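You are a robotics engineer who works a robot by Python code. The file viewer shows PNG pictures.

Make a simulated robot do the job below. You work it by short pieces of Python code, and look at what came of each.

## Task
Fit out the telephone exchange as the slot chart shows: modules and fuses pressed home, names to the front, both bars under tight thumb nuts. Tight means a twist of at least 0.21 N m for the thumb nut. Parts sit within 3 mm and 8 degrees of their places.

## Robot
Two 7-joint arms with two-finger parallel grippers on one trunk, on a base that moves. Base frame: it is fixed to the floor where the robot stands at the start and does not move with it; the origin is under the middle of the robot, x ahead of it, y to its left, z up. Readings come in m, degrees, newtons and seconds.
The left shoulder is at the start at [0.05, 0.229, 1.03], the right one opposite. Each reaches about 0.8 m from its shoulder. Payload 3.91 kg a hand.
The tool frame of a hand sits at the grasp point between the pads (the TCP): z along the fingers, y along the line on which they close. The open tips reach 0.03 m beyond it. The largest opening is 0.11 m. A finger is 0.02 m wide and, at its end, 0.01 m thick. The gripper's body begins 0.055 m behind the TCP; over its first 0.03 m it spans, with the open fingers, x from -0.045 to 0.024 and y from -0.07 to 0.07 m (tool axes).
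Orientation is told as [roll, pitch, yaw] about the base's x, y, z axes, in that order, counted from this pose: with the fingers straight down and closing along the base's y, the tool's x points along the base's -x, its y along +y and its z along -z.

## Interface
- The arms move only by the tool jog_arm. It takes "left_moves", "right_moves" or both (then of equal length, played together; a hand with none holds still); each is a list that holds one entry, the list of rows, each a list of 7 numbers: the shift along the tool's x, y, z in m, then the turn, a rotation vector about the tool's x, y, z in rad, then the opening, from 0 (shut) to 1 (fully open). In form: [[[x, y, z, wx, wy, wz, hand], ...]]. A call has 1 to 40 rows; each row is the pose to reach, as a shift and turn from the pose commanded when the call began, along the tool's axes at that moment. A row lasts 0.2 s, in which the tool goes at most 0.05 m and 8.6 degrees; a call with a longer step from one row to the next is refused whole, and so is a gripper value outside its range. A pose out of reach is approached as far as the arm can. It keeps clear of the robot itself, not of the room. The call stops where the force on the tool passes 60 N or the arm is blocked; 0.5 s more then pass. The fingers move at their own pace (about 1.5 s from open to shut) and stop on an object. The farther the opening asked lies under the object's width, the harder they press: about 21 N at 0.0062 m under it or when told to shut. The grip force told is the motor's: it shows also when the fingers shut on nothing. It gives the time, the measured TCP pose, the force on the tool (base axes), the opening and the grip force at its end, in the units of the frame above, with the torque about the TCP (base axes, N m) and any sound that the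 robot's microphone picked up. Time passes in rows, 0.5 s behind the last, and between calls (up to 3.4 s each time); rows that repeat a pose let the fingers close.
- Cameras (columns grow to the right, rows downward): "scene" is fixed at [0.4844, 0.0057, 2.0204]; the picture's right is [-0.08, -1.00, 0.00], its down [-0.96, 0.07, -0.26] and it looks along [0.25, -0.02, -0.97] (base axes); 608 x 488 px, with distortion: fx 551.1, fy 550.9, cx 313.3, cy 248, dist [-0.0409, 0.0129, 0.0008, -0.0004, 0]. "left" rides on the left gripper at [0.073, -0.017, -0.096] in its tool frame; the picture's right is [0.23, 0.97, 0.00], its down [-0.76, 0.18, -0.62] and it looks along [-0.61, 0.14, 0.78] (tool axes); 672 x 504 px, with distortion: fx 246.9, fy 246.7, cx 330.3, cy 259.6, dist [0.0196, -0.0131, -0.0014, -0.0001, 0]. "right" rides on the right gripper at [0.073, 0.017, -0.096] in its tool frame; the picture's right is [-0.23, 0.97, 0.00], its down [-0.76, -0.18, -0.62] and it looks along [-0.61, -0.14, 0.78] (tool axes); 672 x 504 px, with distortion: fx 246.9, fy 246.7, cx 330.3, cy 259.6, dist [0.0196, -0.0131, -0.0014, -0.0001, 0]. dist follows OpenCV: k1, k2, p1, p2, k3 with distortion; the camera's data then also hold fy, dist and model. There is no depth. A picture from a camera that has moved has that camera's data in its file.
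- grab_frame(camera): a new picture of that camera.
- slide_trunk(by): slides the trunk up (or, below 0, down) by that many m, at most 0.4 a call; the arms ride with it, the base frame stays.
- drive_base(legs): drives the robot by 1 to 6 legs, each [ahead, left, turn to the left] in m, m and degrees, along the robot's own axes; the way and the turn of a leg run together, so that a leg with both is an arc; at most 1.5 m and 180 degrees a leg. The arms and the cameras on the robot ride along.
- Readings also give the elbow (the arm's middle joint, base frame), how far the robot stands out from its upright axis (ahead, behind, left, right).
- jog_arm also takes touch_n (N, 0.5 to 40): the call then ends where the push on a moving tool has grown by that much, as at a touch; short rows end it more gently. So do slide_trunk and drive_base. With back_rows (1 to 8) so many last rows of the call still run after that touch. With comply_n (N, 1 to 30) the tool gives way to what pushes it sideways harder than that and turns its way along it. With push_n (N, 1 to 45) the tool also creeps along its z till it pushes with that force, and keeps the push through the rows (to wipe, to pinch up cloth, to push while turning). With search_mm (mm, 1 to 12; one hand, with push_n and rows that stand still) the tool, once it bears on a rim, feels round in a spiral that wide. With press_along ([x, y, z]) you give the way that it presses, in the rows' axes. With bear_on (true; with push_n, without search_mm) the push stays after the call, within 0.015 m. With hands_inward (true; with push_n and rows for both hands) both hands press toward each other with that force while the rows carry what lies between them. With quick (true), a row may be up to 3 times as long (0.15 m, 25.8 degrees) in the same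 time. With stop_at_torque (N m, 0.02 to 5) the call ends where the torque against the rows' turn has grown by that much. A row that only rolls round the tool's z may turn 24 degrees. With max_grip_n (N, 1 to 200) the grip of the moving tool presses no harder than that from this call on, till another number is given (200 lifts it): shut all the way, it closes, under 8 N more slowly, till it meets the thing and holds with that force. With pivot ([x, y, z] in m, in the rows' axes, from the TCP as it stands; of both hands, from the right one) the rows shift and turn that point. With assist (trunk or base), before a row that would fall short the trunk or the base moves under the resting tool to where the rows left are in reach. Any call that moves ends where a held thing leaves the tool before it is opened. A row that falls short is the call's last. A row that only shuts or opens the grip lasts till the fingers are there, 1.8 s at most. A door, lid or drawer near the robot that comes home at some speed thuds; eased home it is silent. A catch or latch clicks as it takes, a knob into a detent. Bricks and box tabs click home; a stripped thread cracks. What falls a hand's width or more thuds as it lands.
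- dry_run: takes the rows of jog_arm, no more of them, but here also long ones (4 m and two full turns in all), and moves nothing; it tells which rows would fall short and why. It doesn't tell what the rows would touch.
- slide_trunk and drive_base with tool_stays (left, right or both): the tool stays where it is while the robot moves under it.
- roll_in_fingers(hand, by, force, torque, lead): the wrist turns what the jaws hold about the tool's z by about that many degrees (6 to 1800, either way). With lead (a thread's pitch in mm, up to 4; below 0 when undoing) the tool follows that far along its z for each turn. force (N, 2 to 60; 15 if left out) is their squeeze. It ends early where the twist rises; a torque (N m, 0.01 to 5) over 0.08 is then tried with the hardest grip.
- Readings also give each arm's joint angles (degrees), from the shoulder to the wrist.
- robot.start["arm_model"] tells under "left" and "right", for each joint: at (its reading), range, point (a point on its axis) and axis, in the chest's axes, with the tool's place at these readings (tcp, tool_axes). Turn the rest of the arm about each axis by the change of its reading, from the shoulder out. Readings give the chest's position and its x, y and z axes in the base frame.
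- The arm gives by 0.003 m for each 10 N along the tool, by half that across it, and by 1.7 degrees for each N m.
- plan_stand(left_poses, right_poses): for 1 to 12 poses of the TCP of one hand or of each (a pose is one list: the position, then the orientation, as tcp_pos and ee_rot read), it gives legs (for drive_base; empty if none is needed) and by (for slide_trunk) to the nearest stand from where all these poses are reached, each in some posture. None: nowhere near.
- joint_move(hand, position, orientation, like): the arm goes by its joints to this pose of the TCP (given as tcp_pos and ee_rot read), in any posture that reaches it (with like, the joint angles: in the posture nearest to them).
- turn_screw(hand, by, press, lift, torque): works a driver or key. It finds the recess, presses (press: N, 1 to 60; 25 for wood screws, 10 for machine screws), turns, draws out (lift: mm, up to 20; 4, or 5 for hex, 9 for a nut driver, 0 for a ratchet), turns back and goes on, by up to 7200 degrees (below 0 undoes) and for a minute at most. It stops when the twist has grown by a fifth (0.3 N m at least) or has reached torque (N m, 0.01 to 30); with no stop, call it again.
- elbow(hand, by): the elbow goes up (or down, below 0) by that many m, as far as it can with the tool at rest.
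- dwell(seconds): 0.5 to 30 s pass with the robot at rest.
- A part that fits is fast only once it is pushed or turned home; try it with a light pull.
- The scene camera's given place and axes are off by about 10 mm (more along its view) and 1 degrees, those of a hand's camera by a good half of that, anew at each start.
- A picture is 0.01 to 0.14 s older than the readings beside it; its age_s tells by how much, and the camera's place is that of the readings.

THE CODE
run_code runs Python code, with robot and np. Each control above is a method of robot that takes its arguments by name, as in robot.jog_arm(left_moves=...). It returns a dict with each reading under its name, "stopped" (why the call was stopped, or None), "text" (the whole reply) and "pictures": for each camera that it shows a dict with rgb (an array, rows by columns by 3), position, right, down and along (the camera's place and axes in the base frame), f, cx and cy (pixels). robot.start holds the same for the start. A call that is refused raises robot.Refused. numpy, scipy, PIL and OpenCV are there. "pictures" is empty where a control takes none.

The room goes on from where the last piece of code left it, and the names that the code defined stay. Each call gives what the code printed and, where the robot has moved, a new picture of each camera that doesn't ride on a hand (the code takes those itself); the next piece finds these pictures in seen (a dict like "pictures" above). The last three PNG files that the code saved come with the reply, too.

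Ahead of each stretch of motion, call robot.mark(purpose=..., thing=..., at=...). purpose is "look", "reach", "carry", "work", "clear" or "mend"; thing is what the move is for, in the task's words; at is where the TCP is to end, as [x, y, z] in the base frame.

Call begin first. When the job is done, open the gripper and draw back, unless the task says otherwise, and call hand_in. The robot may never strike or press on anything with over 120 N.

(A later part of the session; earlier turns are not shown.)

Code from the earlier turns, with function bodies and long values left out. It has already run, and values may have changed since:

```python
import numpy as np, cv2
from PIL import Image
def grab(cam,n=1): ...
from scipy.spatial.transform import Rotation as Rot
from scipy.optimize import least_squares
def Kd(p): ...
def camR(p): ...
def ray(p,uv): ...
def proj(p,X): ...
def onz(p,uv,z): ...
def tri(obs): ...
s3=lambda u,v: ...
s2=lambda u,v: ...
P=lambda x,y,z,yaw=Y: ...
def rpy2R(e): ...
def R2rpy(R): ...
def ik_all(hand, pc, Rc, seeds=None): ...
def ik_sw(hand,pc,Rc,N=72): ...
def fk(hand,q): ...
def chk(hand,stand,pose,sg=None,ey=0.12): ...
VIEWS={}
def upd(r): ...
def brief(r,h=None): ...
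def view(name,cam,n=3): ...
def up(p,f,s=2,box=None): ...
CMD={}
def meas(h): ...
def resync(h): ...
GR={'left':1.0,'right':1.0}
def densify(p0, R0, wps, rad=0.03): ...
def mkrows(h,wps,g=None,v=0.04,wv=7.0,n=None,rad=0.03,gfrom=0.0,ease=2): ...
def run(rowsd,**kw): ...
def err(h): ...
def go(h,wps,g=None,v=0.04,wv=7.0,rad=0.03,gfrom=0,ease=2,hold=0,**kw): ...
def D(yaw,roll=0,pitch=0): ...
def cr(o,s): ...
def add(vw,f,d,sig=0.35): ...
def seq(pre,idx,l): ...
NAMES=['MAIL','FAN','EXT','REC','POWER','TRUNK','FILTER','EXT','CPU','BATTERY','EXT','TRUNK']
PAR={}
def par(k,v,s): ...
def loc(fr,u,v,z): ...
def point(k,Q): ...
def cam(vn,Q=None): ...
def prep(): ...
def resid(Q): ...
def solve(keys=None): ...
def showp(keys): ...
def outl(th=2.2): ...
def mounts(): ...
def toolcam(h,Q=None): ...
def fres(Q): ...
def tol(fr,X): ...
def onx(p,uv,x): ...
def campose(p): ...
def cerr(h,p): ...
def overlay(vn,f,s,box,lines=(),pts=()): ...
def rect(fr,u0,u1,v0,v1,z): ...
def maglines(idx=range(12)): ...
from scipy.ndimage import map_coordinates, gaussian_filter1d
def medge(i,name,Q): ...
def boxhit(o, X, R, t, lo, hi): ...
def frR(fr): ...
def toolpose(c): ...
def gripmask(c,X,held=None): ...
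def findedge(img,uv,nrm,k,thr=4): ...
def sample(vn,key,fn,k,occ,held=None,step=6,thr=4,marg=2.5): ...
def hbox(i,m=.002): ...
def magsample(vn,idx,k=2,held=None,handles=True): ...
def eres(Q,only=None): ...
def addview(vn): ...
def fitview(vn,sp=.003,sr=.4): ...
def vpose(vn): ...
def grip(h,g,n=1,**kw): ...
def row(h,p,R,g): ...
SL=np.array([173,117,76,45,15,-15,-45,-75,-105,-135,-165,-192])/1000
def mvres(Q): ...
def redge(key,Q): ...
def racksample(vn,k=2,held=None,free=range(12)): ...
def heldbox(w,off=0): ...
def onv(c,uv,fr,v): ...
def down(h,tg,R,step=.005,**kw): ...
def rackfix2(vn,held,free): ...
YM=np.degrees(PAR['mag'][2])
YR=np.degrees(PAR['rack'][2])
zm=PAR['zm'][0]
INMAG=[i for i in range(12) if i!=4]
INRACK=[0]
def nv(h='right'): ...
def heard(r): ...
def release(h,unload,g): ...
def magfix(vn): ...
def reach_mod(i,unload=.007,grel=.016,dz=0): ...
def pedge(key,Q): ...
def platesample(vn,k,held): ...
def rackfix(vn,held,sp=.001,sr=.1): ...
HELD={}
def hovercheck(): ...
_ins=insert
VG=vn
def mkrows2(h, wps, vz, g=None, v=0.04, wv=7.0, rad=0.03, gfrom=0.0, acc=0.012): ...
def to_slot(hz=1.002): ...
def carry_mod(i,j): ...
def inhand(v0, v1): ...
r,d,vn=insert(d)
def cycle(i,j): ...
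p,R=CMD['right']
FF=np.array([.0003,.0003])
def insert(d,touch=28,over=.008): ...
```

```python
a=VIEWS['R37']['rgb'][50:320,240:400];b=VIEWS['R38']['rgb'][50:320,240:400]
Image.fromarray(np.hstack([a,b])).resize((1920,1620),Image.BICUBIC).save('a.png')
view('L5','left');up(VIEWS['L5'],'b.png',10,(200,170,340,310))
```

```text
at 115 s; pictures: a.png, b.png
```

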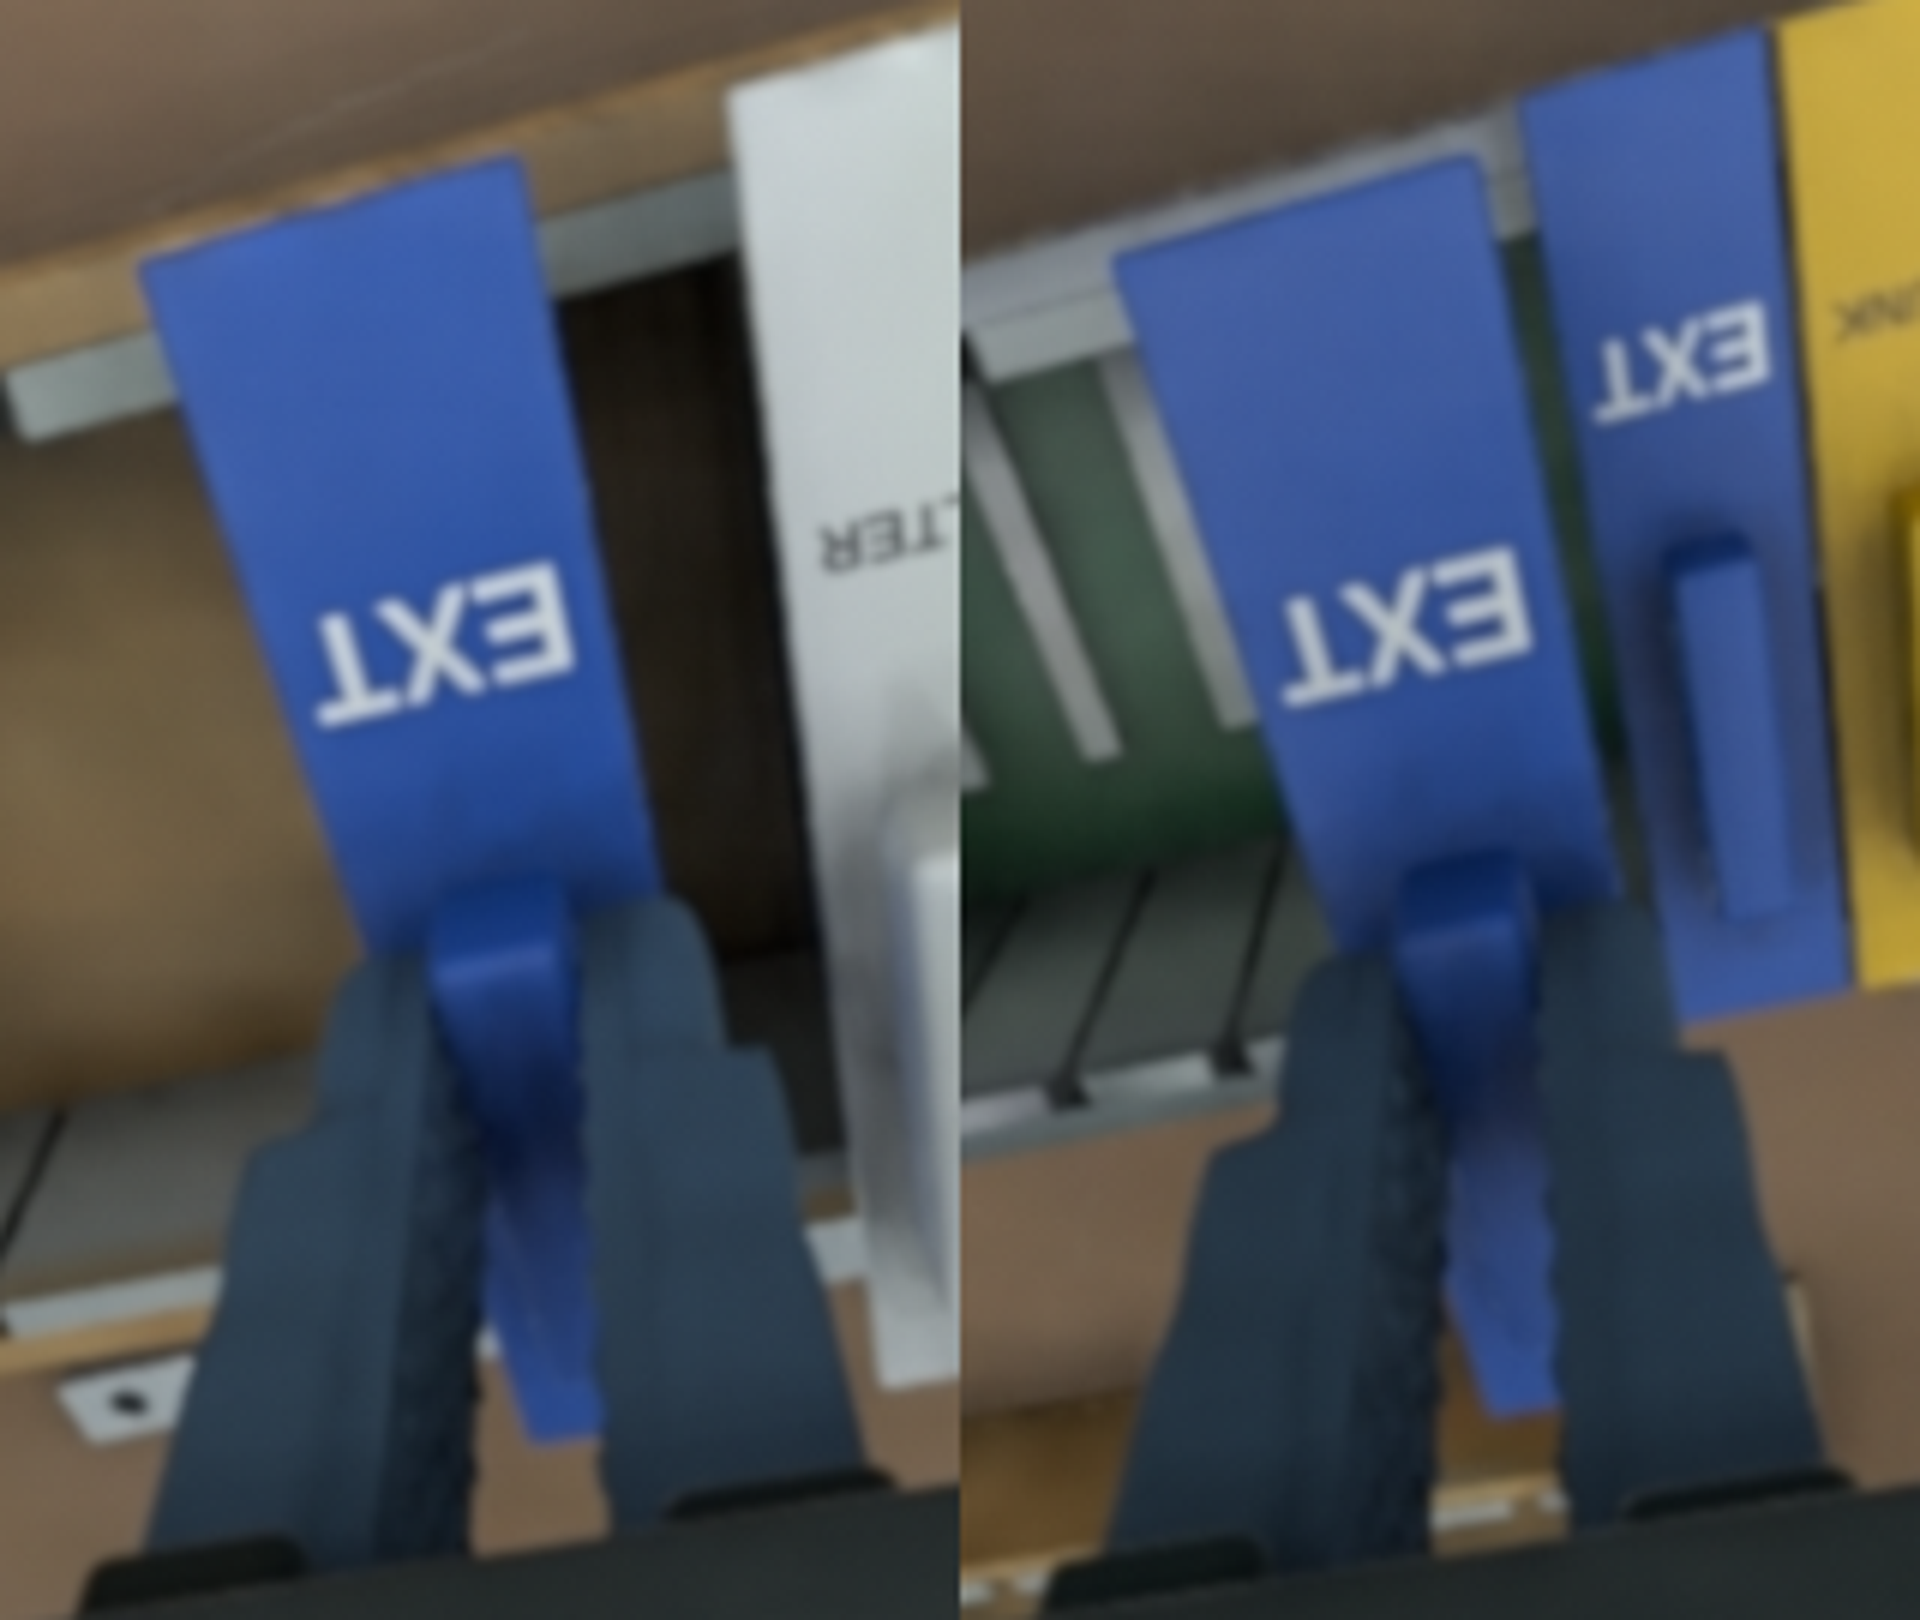

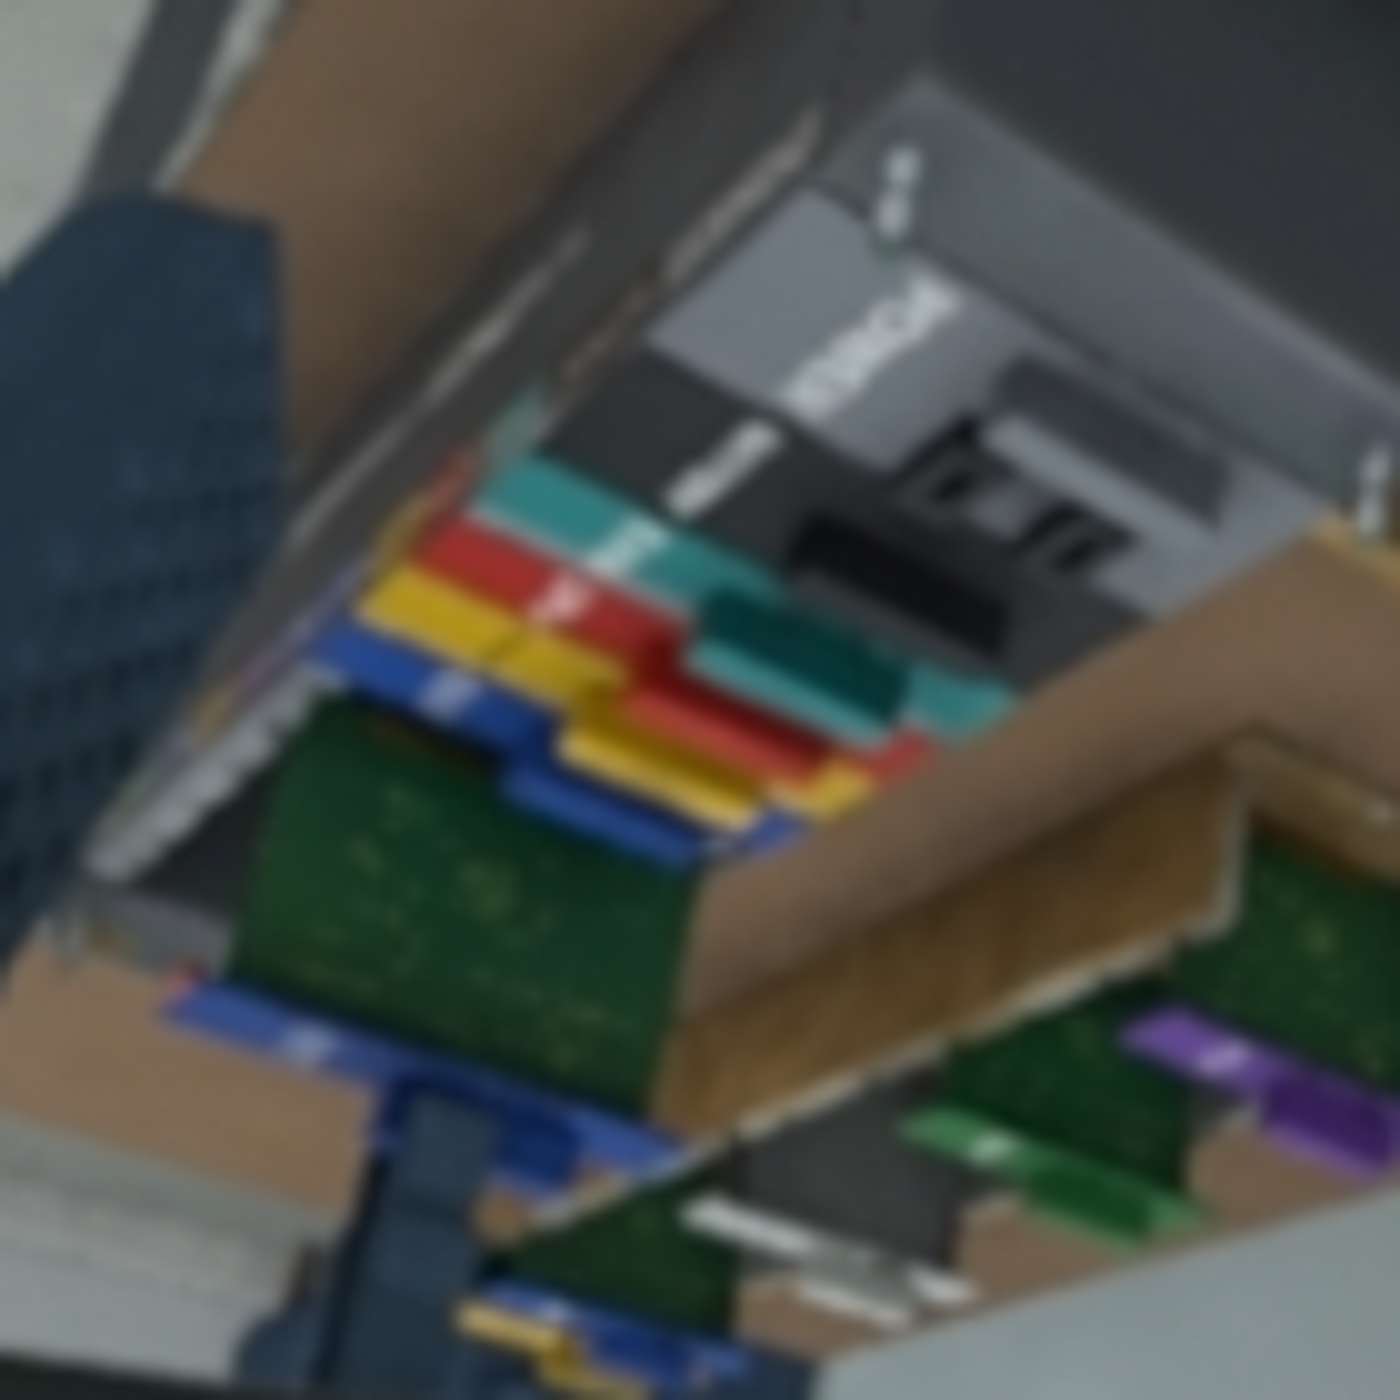

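```python
def slipfit(v0,v1,t0,w=.029):
    tc=toolcam('right');g0=VIEWS[v0]['rgb'].astype(float);g1=VIEWS[v1]['rgb'].astype(float)
    # plate frame in tool axes: origin t0, tool x = -u, z down
    l=.0622;E=[((l,-w/2,0),(l,w/2,0),8),((l,-w/2,0),(.016,-w/2,0),10),((l,w/2,0),(.016,w/2,0),10),((-l,-.012,0),(-l,-.007,0),3),((.0118,-.004,-.0163),(.0118,.004,-.0163),3)]
    def edges(img,x,k):
        R=Rot.from_rotvec(x[3:]).as_matrix();out=[]
        for a,b,n in E:
            a=np.array(a);b=np.array(b);P_=a+np.linspace(.15,.85,n)[:,None]*(b-a)
            uv=proj(tc,P_@R.T+t0+x[:3]);d=proj(tc,(P_+(b-a)*.01)@R.T+t0+x[:3])-uv;d/=np.linalg.norm(d,axis=1)[:,None];nr=np.c_[-d[:,1],d[:,0]]
            off=findedge(img,uv,nr,k,2);g=~np.isnan(off);out.append((P_[g],(uv+off[:,None]*nr)[g],nr[g]))
        return [np.vstack([o[i] for o in out]) for i in range(3)]
    res=[]
    for img in(g0,g1):
        x=np.zeros(6)
        for k in(6,3,2):
            P_,uv,nr=edges(img,x,k)
            def F(y):
                y=y*1e-3;R=Rot.from_rotvec(y[3:]).as_matrix()
                return np.r_[((proj(tc,P_@R.T+t0+y[:3])-uv)*nr).sum(1)/.3,y/np.array([.005,.0005,.008,.003,.05,.003])]
            o=least_squares(F,x*1e3,loss='soft_l1');x=o.x*1e-3
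        print(x[:3]*1e3,np.degrees(x[3:]),len(P_),np.sqrt(np.mean(o.fun**2)));res.append(x)
    return res[1]-res[0]
dx=slipfit('R37','R38',HELD['t']);print(dx[:3]*1e3,np.degrees(dx[3:]))
# manual check
tc=toolcam('right');f=cr((240,50),6)
A=np.array([f(519,155),f(138,265),f(532,1444),f(555,562),f(320,727)]);B=np.array([f(514,155),f(152,260),f(532,1419),f(552,546),f(325,708)])
X=onz(tc,A,HELD['t'][2])
o=least_squares(lambda y:(proj(tc,Rot.from_rotvec([0,y[2]*1e-3,0]).apply(X-HELD['t'])+HELD['t']+[y[0]*1e-3,0,y[1]*1e-3])-B).ravel(),[0,0,0]);print(o.x[:2],np.degrees(o.x[2]*1e-3),o.fun)
cl=cam('L5');g=cr((200,170),10)
print(onv(cl,[g(305,712),g(228,980),g(642,1112),g(700,870),g(163,1020),g(690,1145)],PAR['rack'],SL[6]-.002))
```

```text
[ 0.1482 -0.1785  0.064 ] [-0.0641 -0.333  -0.0601] 34 0.7473016579532662
[ 0.931  -0.3313 -2.9292] [ 0.0054  5.63   -0.0033] 30 0.9537466647345123
[ 0.7828 -0.1528 -2.9932] [0.0694 5.963  0.0567]
[-0.071   4.7201] -0.23177114258171333 [ 0.9773 -0.3943  0.0392 -0.1881  0.0359 -0.0375  0.4374  0.2405  0.2341  0.1241]
[[-0.0562 -0.047   0.8846]
 [-0.0539 -0.047   0.9562]
 [ 0.0513 -0.047   0.9533]
 [ 0.0516 -0.047   0.883 ]
 [-0.0645 -0.047   0.9703]
 [ 0.0661 -0.047   0.9575]]
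at 115 s; pictures: none, as the robot has not moved
```

```python
HELD['t']=HELD['t']+[0,0,.0047];HELD['b']=HELD['b']+[0,0,.0047]
r,d,vn=insert(np.array([.0007,-.0022,0]))
up(VIEWS[vn],'a.png',3,(20,0,660,360));print(inhand('R38',vn))
```

```text
t=118.8 stop=None
 right: p=[0.7169, -0.0316, 0.9173] e=[-0.2, 0.0, -1.1] F=[0.3, -6.0, 18.2] T=[-0.19, 0.02, -0.03] w=0.0113 g=20.9 q=[104.1, 26.4, -118.0, 114.6, -86.8, 65.5, -74.7]
 meas-cmd [-0.81  0.74  7.77] [-0.2   0.   -0.08]
  heard snap
R39 plate off seat [ 0.1051 -0.0513 -1.1602] by reading z -0.22790354740798158 (np.float64(0.9407367931004379), 72)
(np.int64(0), np.int64(0), 1.0)
at 119 s; pictures: scene, a.png
```

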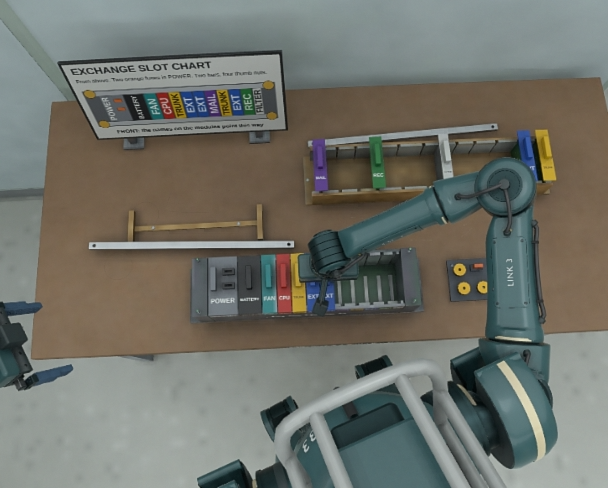

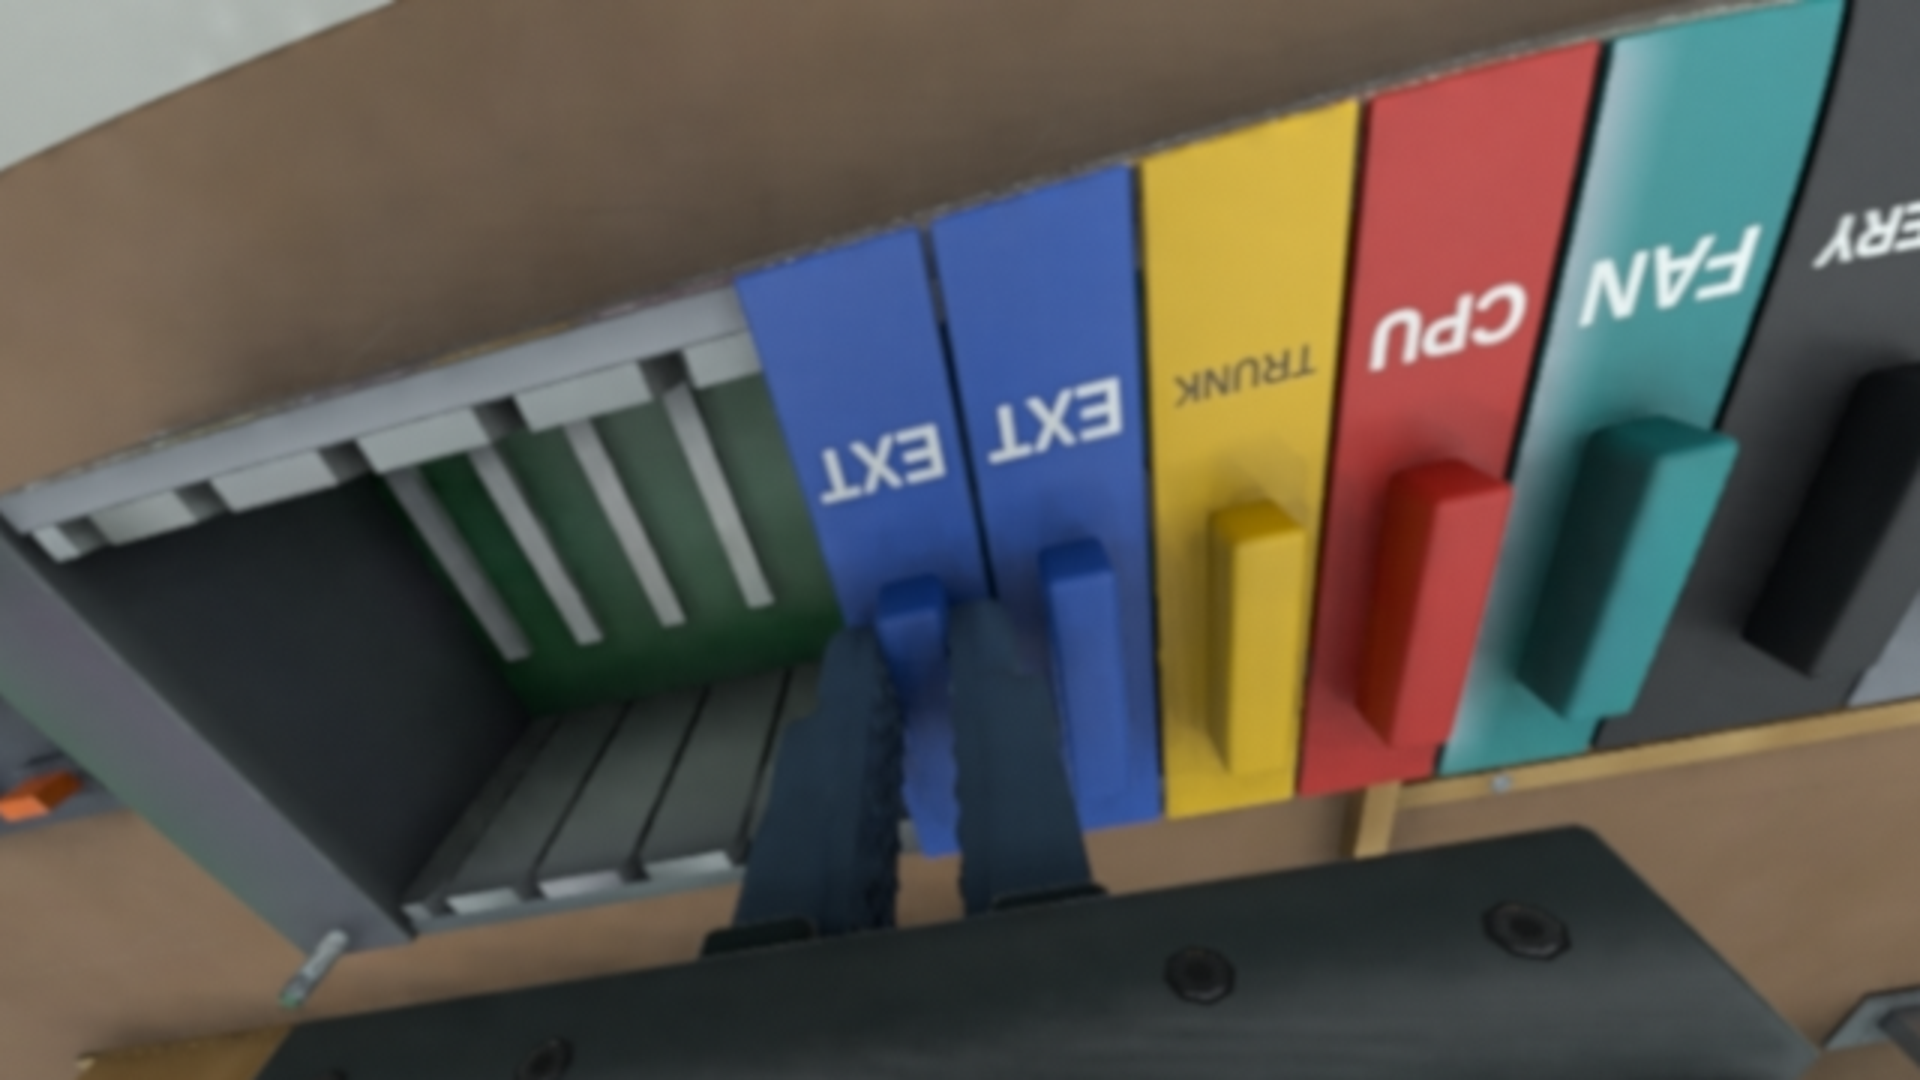

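```python
INRACK.append(6)
def carry_mod(i,j):
    h='right';r=run({h:[[0,0,0,0,0,0,0.]]});print('grip',r['right_width'],r['right_grasp_force'],r['right_force'])
    assert .009<r['right_width']<.013
    vn=nv();l,e,o=magfix(vn);t,R=vpose(vn)
    Xb=loc(PAR['mag'],PAR['mu'][i],PAR['mv'][i],zm-.083);b=R.T@(Xb-t);Xt=R.T@(loc(PAR['mag'],PAR['mu'][i],PAR['mv'][i],zm)-t)
    print(vn,'held: top',Xt*1000,'bottom',b*1000,e,o[2:]);b[1]=0;Xt[1]=0;HELD.update(b=b,t=Xt,i=i,j=j,vg=vn)
    robot.mark(purpose='carry',thing=NAMES[i]+' module',at=loc(PAR['rack'],.002,SL[j],.912).tolist())
    r=down(h,CMD[h][0]+[0,0,.055],CMD[h][1],touch_n=10);assert not r['stopped'],'drag'
    return to_slot()
FF=np.array([.0003,.0008])
cycle(0,7)
```

```text
===== MAIL -> slot 8
t=122.6 stop=None
 right: p=[0.9826, -0.0386, 0.9051] e=[-0.2, -0.1, -1.1] F=[0.6, -0.7, -0.2] T=[-0.02, 0.02, 0.04] w=0.0217 g=0.0 q=[90.4, 15.6, -111.2, 45.0, -74.6, 75.5, -131.8]
R40 at handle [ 1.9224 -0.3539 32.2543] [-0.0948 -0.0295 -1.1105] fit (np.float64(1.147121614121011), 53) true-cmd [-0.0839 -0.3525 -0.7457]
grip 0.0116 21.0 [0.6, 1.2, 0.1]
R41 held: top [ 1.7033 -0.1217 32.6889] bottom [  1.7212  -0.0512 115.6888] [-0.0487 -0.0124 -1.0883] (np.float64(1.1629272888123054), 54)
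t=126.0 stop=None
 right: p=[0.9818, -0.0386, 0.9621] e=[-0.1, 0.0, -0.9] F=[-0.4, 0.5, -1.2] T=[0.0, 0.02, -0.02] w=0.0116 g=21.3 q=[96.2, 16.9, -111.3, 48.0, -72.4, 79.8, -130.8]
 meas-cmd [-0.54 -0.34  1.35] [-0.1   0.    0.11]
t=129.3 stop=None
 right: p=[0.7166, -0.0621, 1.0014] e=[-0.1, -0.1, -1.0] F=[-0.4, -0.2, -1.4] T=[-0.01, 0.01, 0.0] w=0.0116 g=21.1 q=[114.2, 34.8, -112.8, 120.7, -76.8, 73.2, -79.1]
R42 card bottom off [1.1943 0.1266 7.3938] by reading [0.1643 1.0432 9.1111] [-0.1044 -0.0396 -1.166 ] (np.float64(0.610994381468118), 56) true-cmd [ 0.8064 -0.4812 -2.319 ]
in hand (np.int64(0), np.int64(-4), 0.97)
Traceback (most recent call last):
  File "code46", line 13, in <module>
    cycle(0,7)
    ~~~~~^^^^^
  File "code41", line 9, in cycle
    assert abs(d[0])<.003 and abs(d[1])<.003 and d[2]>.002 and max(map(abs,ih[:2]))<=1,'hover'
           ^^^^^^^^^^^^^^^^^^^^^^^^^^^^^^^^^^^^^^^^^^^^^^^^^^^^^^^^^^^^^^^^^^^^^^^^^^^
AssertionError: hover
at 129 s; pictures: scene
```

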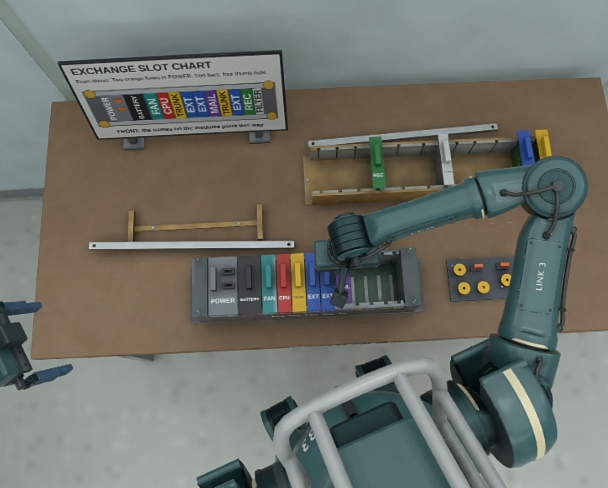

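```python
def pair(v0,v1,f='a.png'):
    a=VIEWS[v0]['rgb'][50:320,240:400];b=VIEWS[v1]['rgb'][50:320,240:400]
    Image.fromarray(np.hstack([a,b])).resize((1920,1620),Image.BICUBIC).save(f)
pair('R41','R42')
view('L6','left');up(VIEWS['L6'],'b.png',10,(200,170,340,310))
```

```text
at 129 s; pictures: a.png, b.png
```

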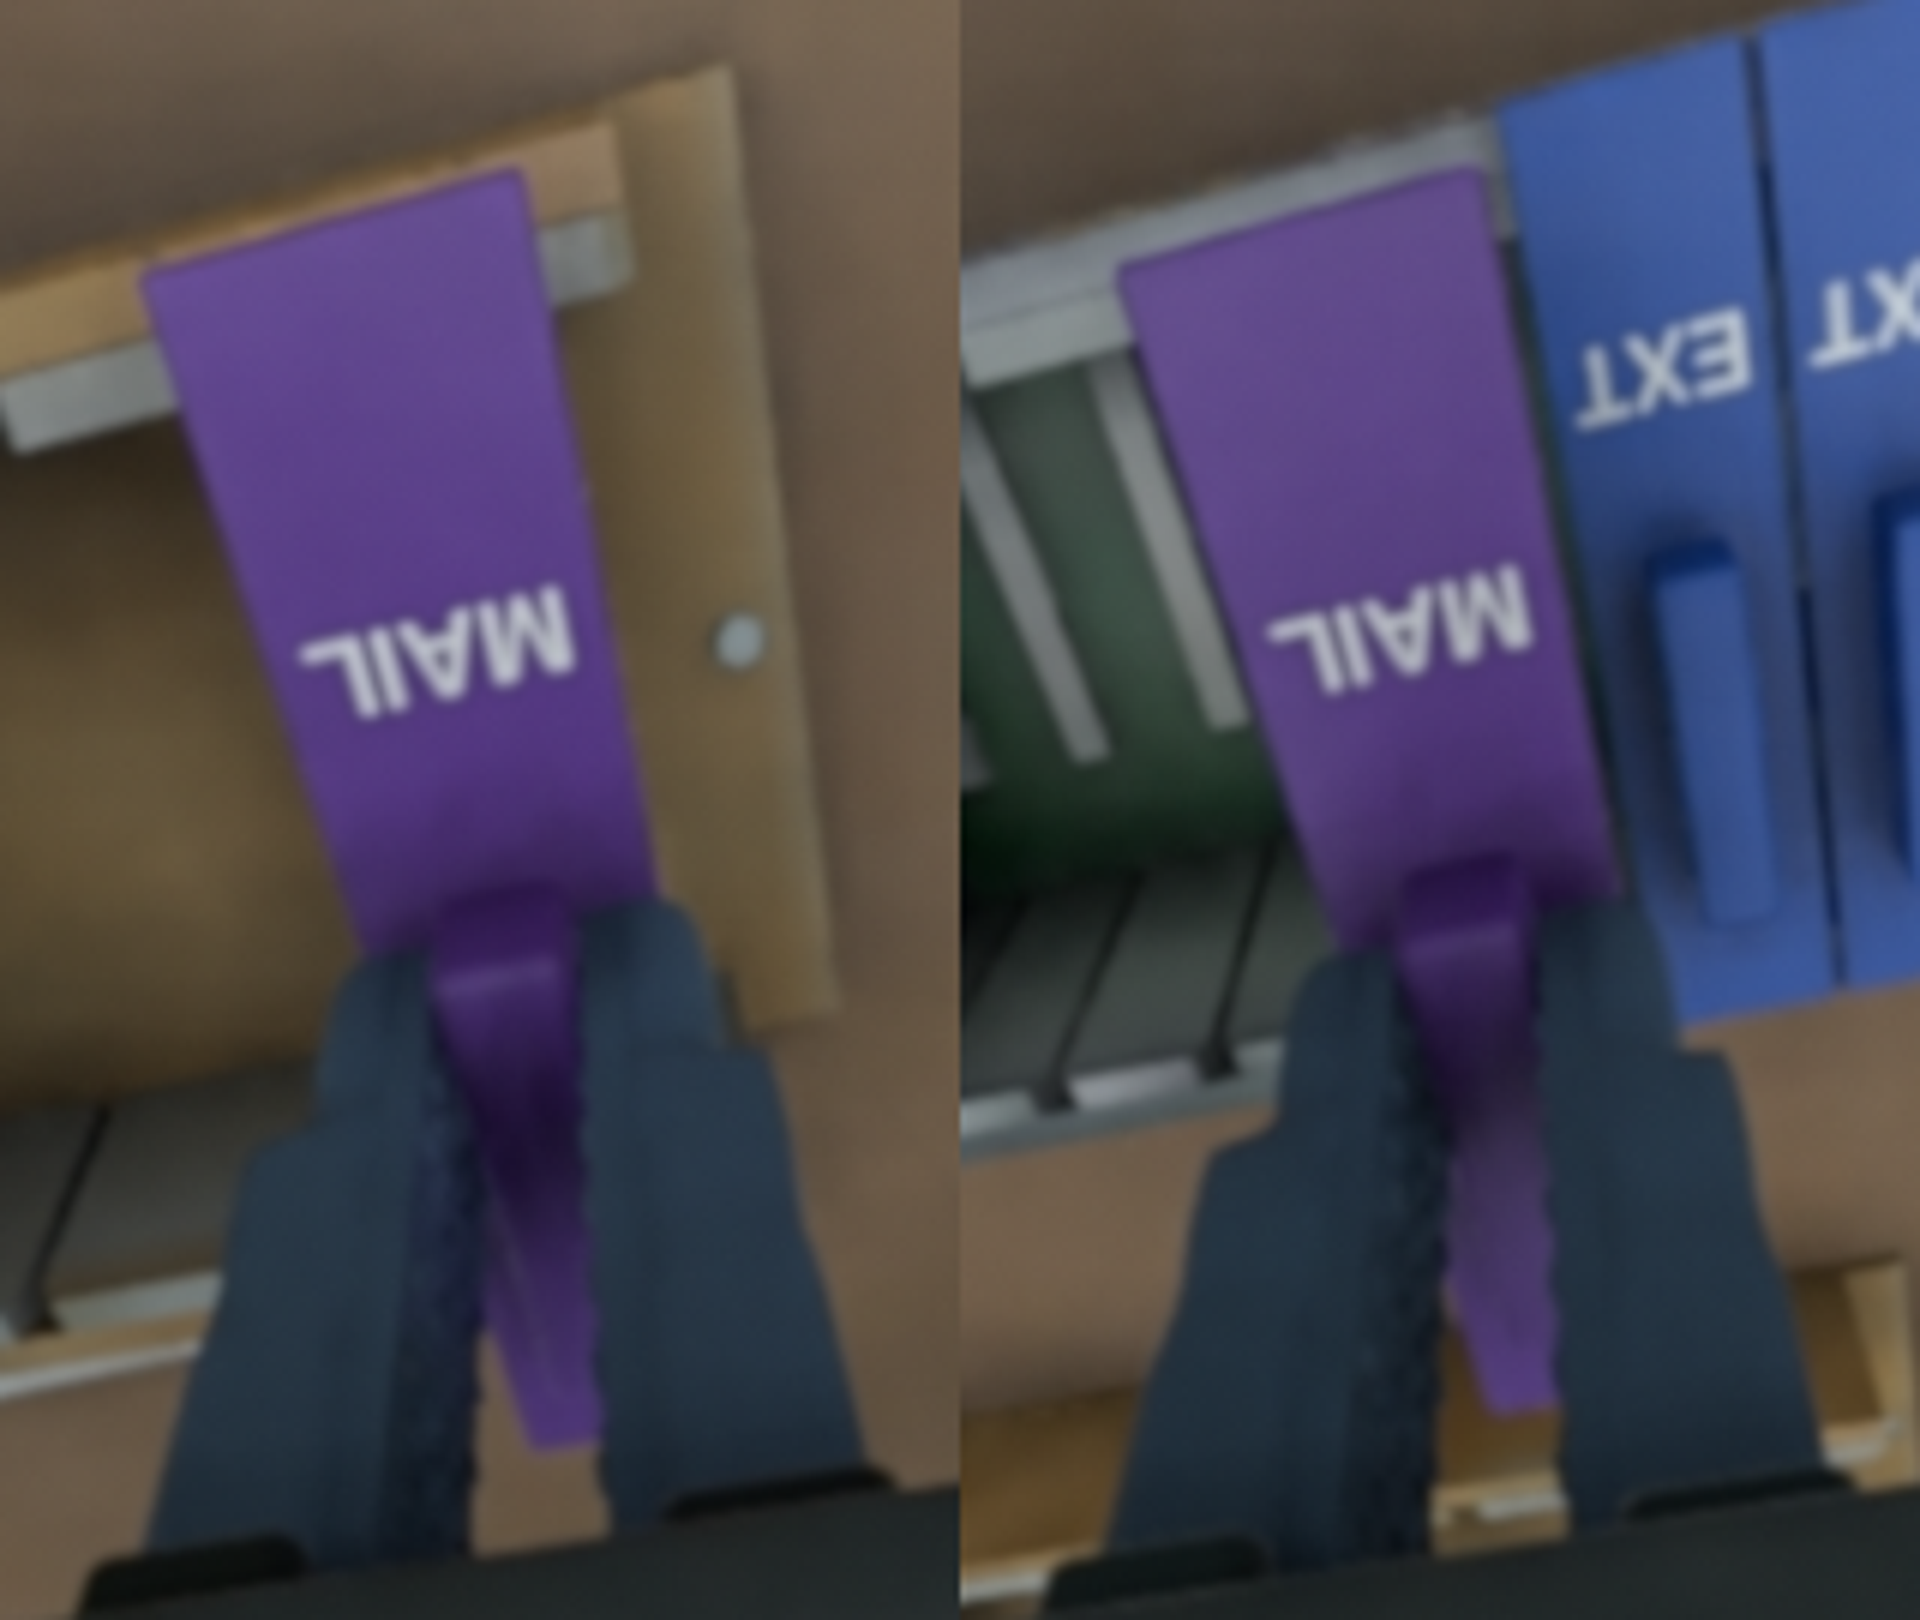

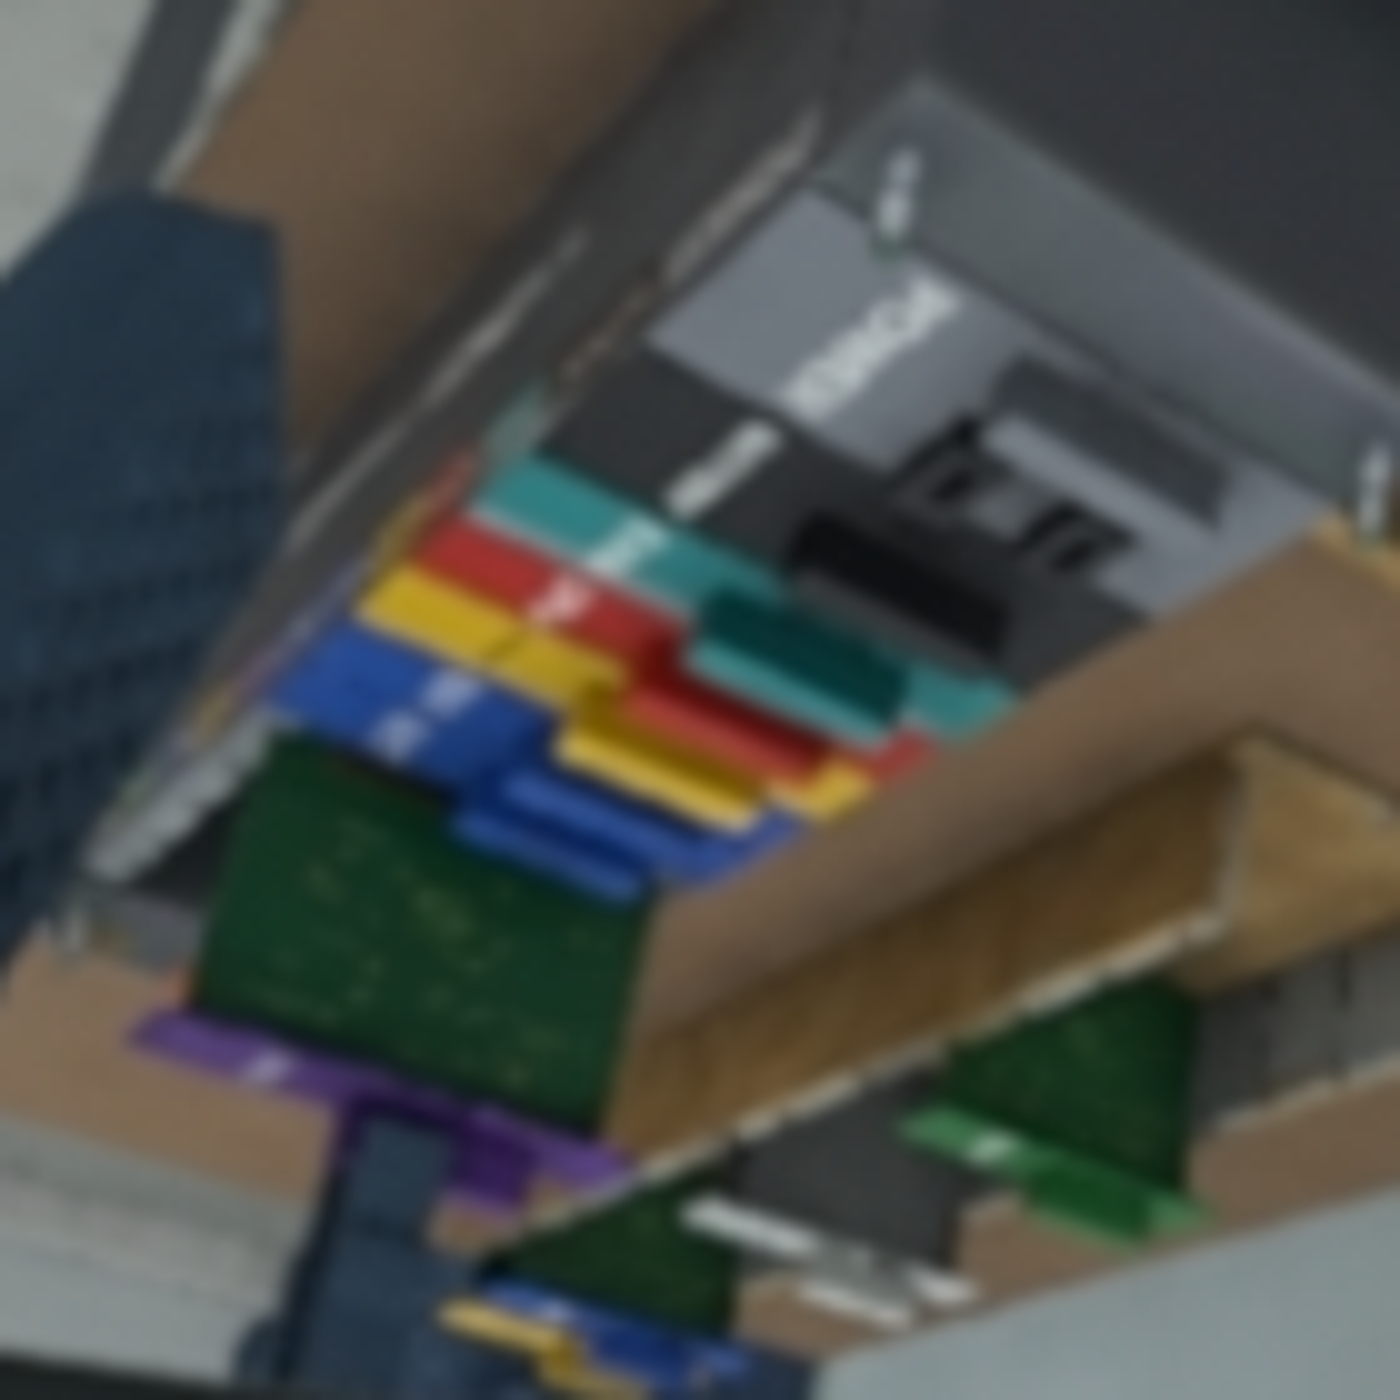

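```python
def slip_manual(A,B):
    tc=toolcam('right');f=cr((240,50),6)
    A=np.array([f(*a) for a in A]);B=np.array([f(b[0]-960,b[1]) for b in B]);X=onz(tc,A,HELD['t'][2])
    o=least_squares(lambda y:(proj(tc,Rot.from_rotvec([0,y[2]*1e-3,0]).apply(X-HELD['t'])+HELD['t']+[y[0]*1e-3,0,y[1]*1e-3])-B).ravel(),[0,0,0]);print(o.x[:2],np.degrees(o.x[2]*1e-3),o.fun);return o.x*1e-3
def slip_auto(v0,v1,w=.029):
    # align the plate's face (lettering, edges left out) between two pictures: shift along x, z and pitch
    tc=toolcam('right');t0=HELD['t']
    xs,ys=np.meshgrid(np.linspace(.02,.045,40),np.linspace(-w/2+.001,w/2-.001,40));X=np.c_[xs.ravel(),ys.ravel(),0*xs.ravel()]
    g=[cv2.cvtColor(VIEWS[v]['rgb'],cv2.COLOR_RGB2GRAY).astype(float) for v in(v0,v1)]
    def smp(im,y):
        uv=proj(tc,X+t0+[y[0]*1e-3,0,y[1]*1e-3]);s=map_coordinates(im,[uv[:,1],uv[:,0]],order=1);return (s-s.mean())/s.std()
    s0=smp(g[0],[0,0]);zs=np.arange(-4,12,.1);sc=[np.mean(s0*smp(g[1],[0,z])) for z in zs];z=zs[np.argmax(sc)]
    o=least_squares(lambda y:smp(g[1],y)-s0,[0.01,z+.01],diff_step=None,x_scale=1)
    return round(z,2),round(max(sc),3),o.x
y=slip_manual([(523,168),(140,275),(533,1451),(557,583),(300,660)],[(1477,165),(1117,268),(1492,1416),(1514,564),(1267,635)])
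print(slip_auto('R41','R42'))
print(onv(cam('L6'),[g(268,740),g(187,1012),g(598,1135),g(655,905)],PAR['rack'],SL[7]) if False else '')
assert abs(np.degrees(y[2]))<1 and abs(y[0])<.001
HELD['t']=HELD['t']+[0,0,y[1]];HELD['b']=HELD['b']+[0,0,y[1]]
r,d,vn=insert(np.array([.0008,.0003,0]))
up(VIEWS[vn],'a.png',3,(20,0,660,360));print(inhand('R42',vn))
```

```text
[-0.0166  6.1209] 0.03727873343652694 [ 1.1075 -0.2747 -0.0209 -0.3337  0.1875 -0.039   0.3779 -0.1307  0.294   0.4953]
(np.float64(6.2), np.float64(0.991), array([0.2081, 5.6008]))

t=133.4 stop=None
 right: p=[0.7166, -0.0623, 0.9188] e=[0.1, -0.3, -1.1] F=[1.6, -2.5, 18.9] T=[-0.1, 0.07, -0.04] w=0.0116 g=21.3 q=[105.0, 32.1, -119.6, 119.7, -89.5, 65.2, -74.8]
 meas-cmd [-0.25  0.25  8.69] [ 0.09 -0.3  -0.08]
  heard snap
R43 plate off seat [ 0.3136 -0.1385 -1.0469] by reading z 0.6928279968417828 (np.float64(1.0071176342450274), 60)
(np.int64(0), np.int64(0), 1.0)
at 133 s; pictures: scene, a.png
```

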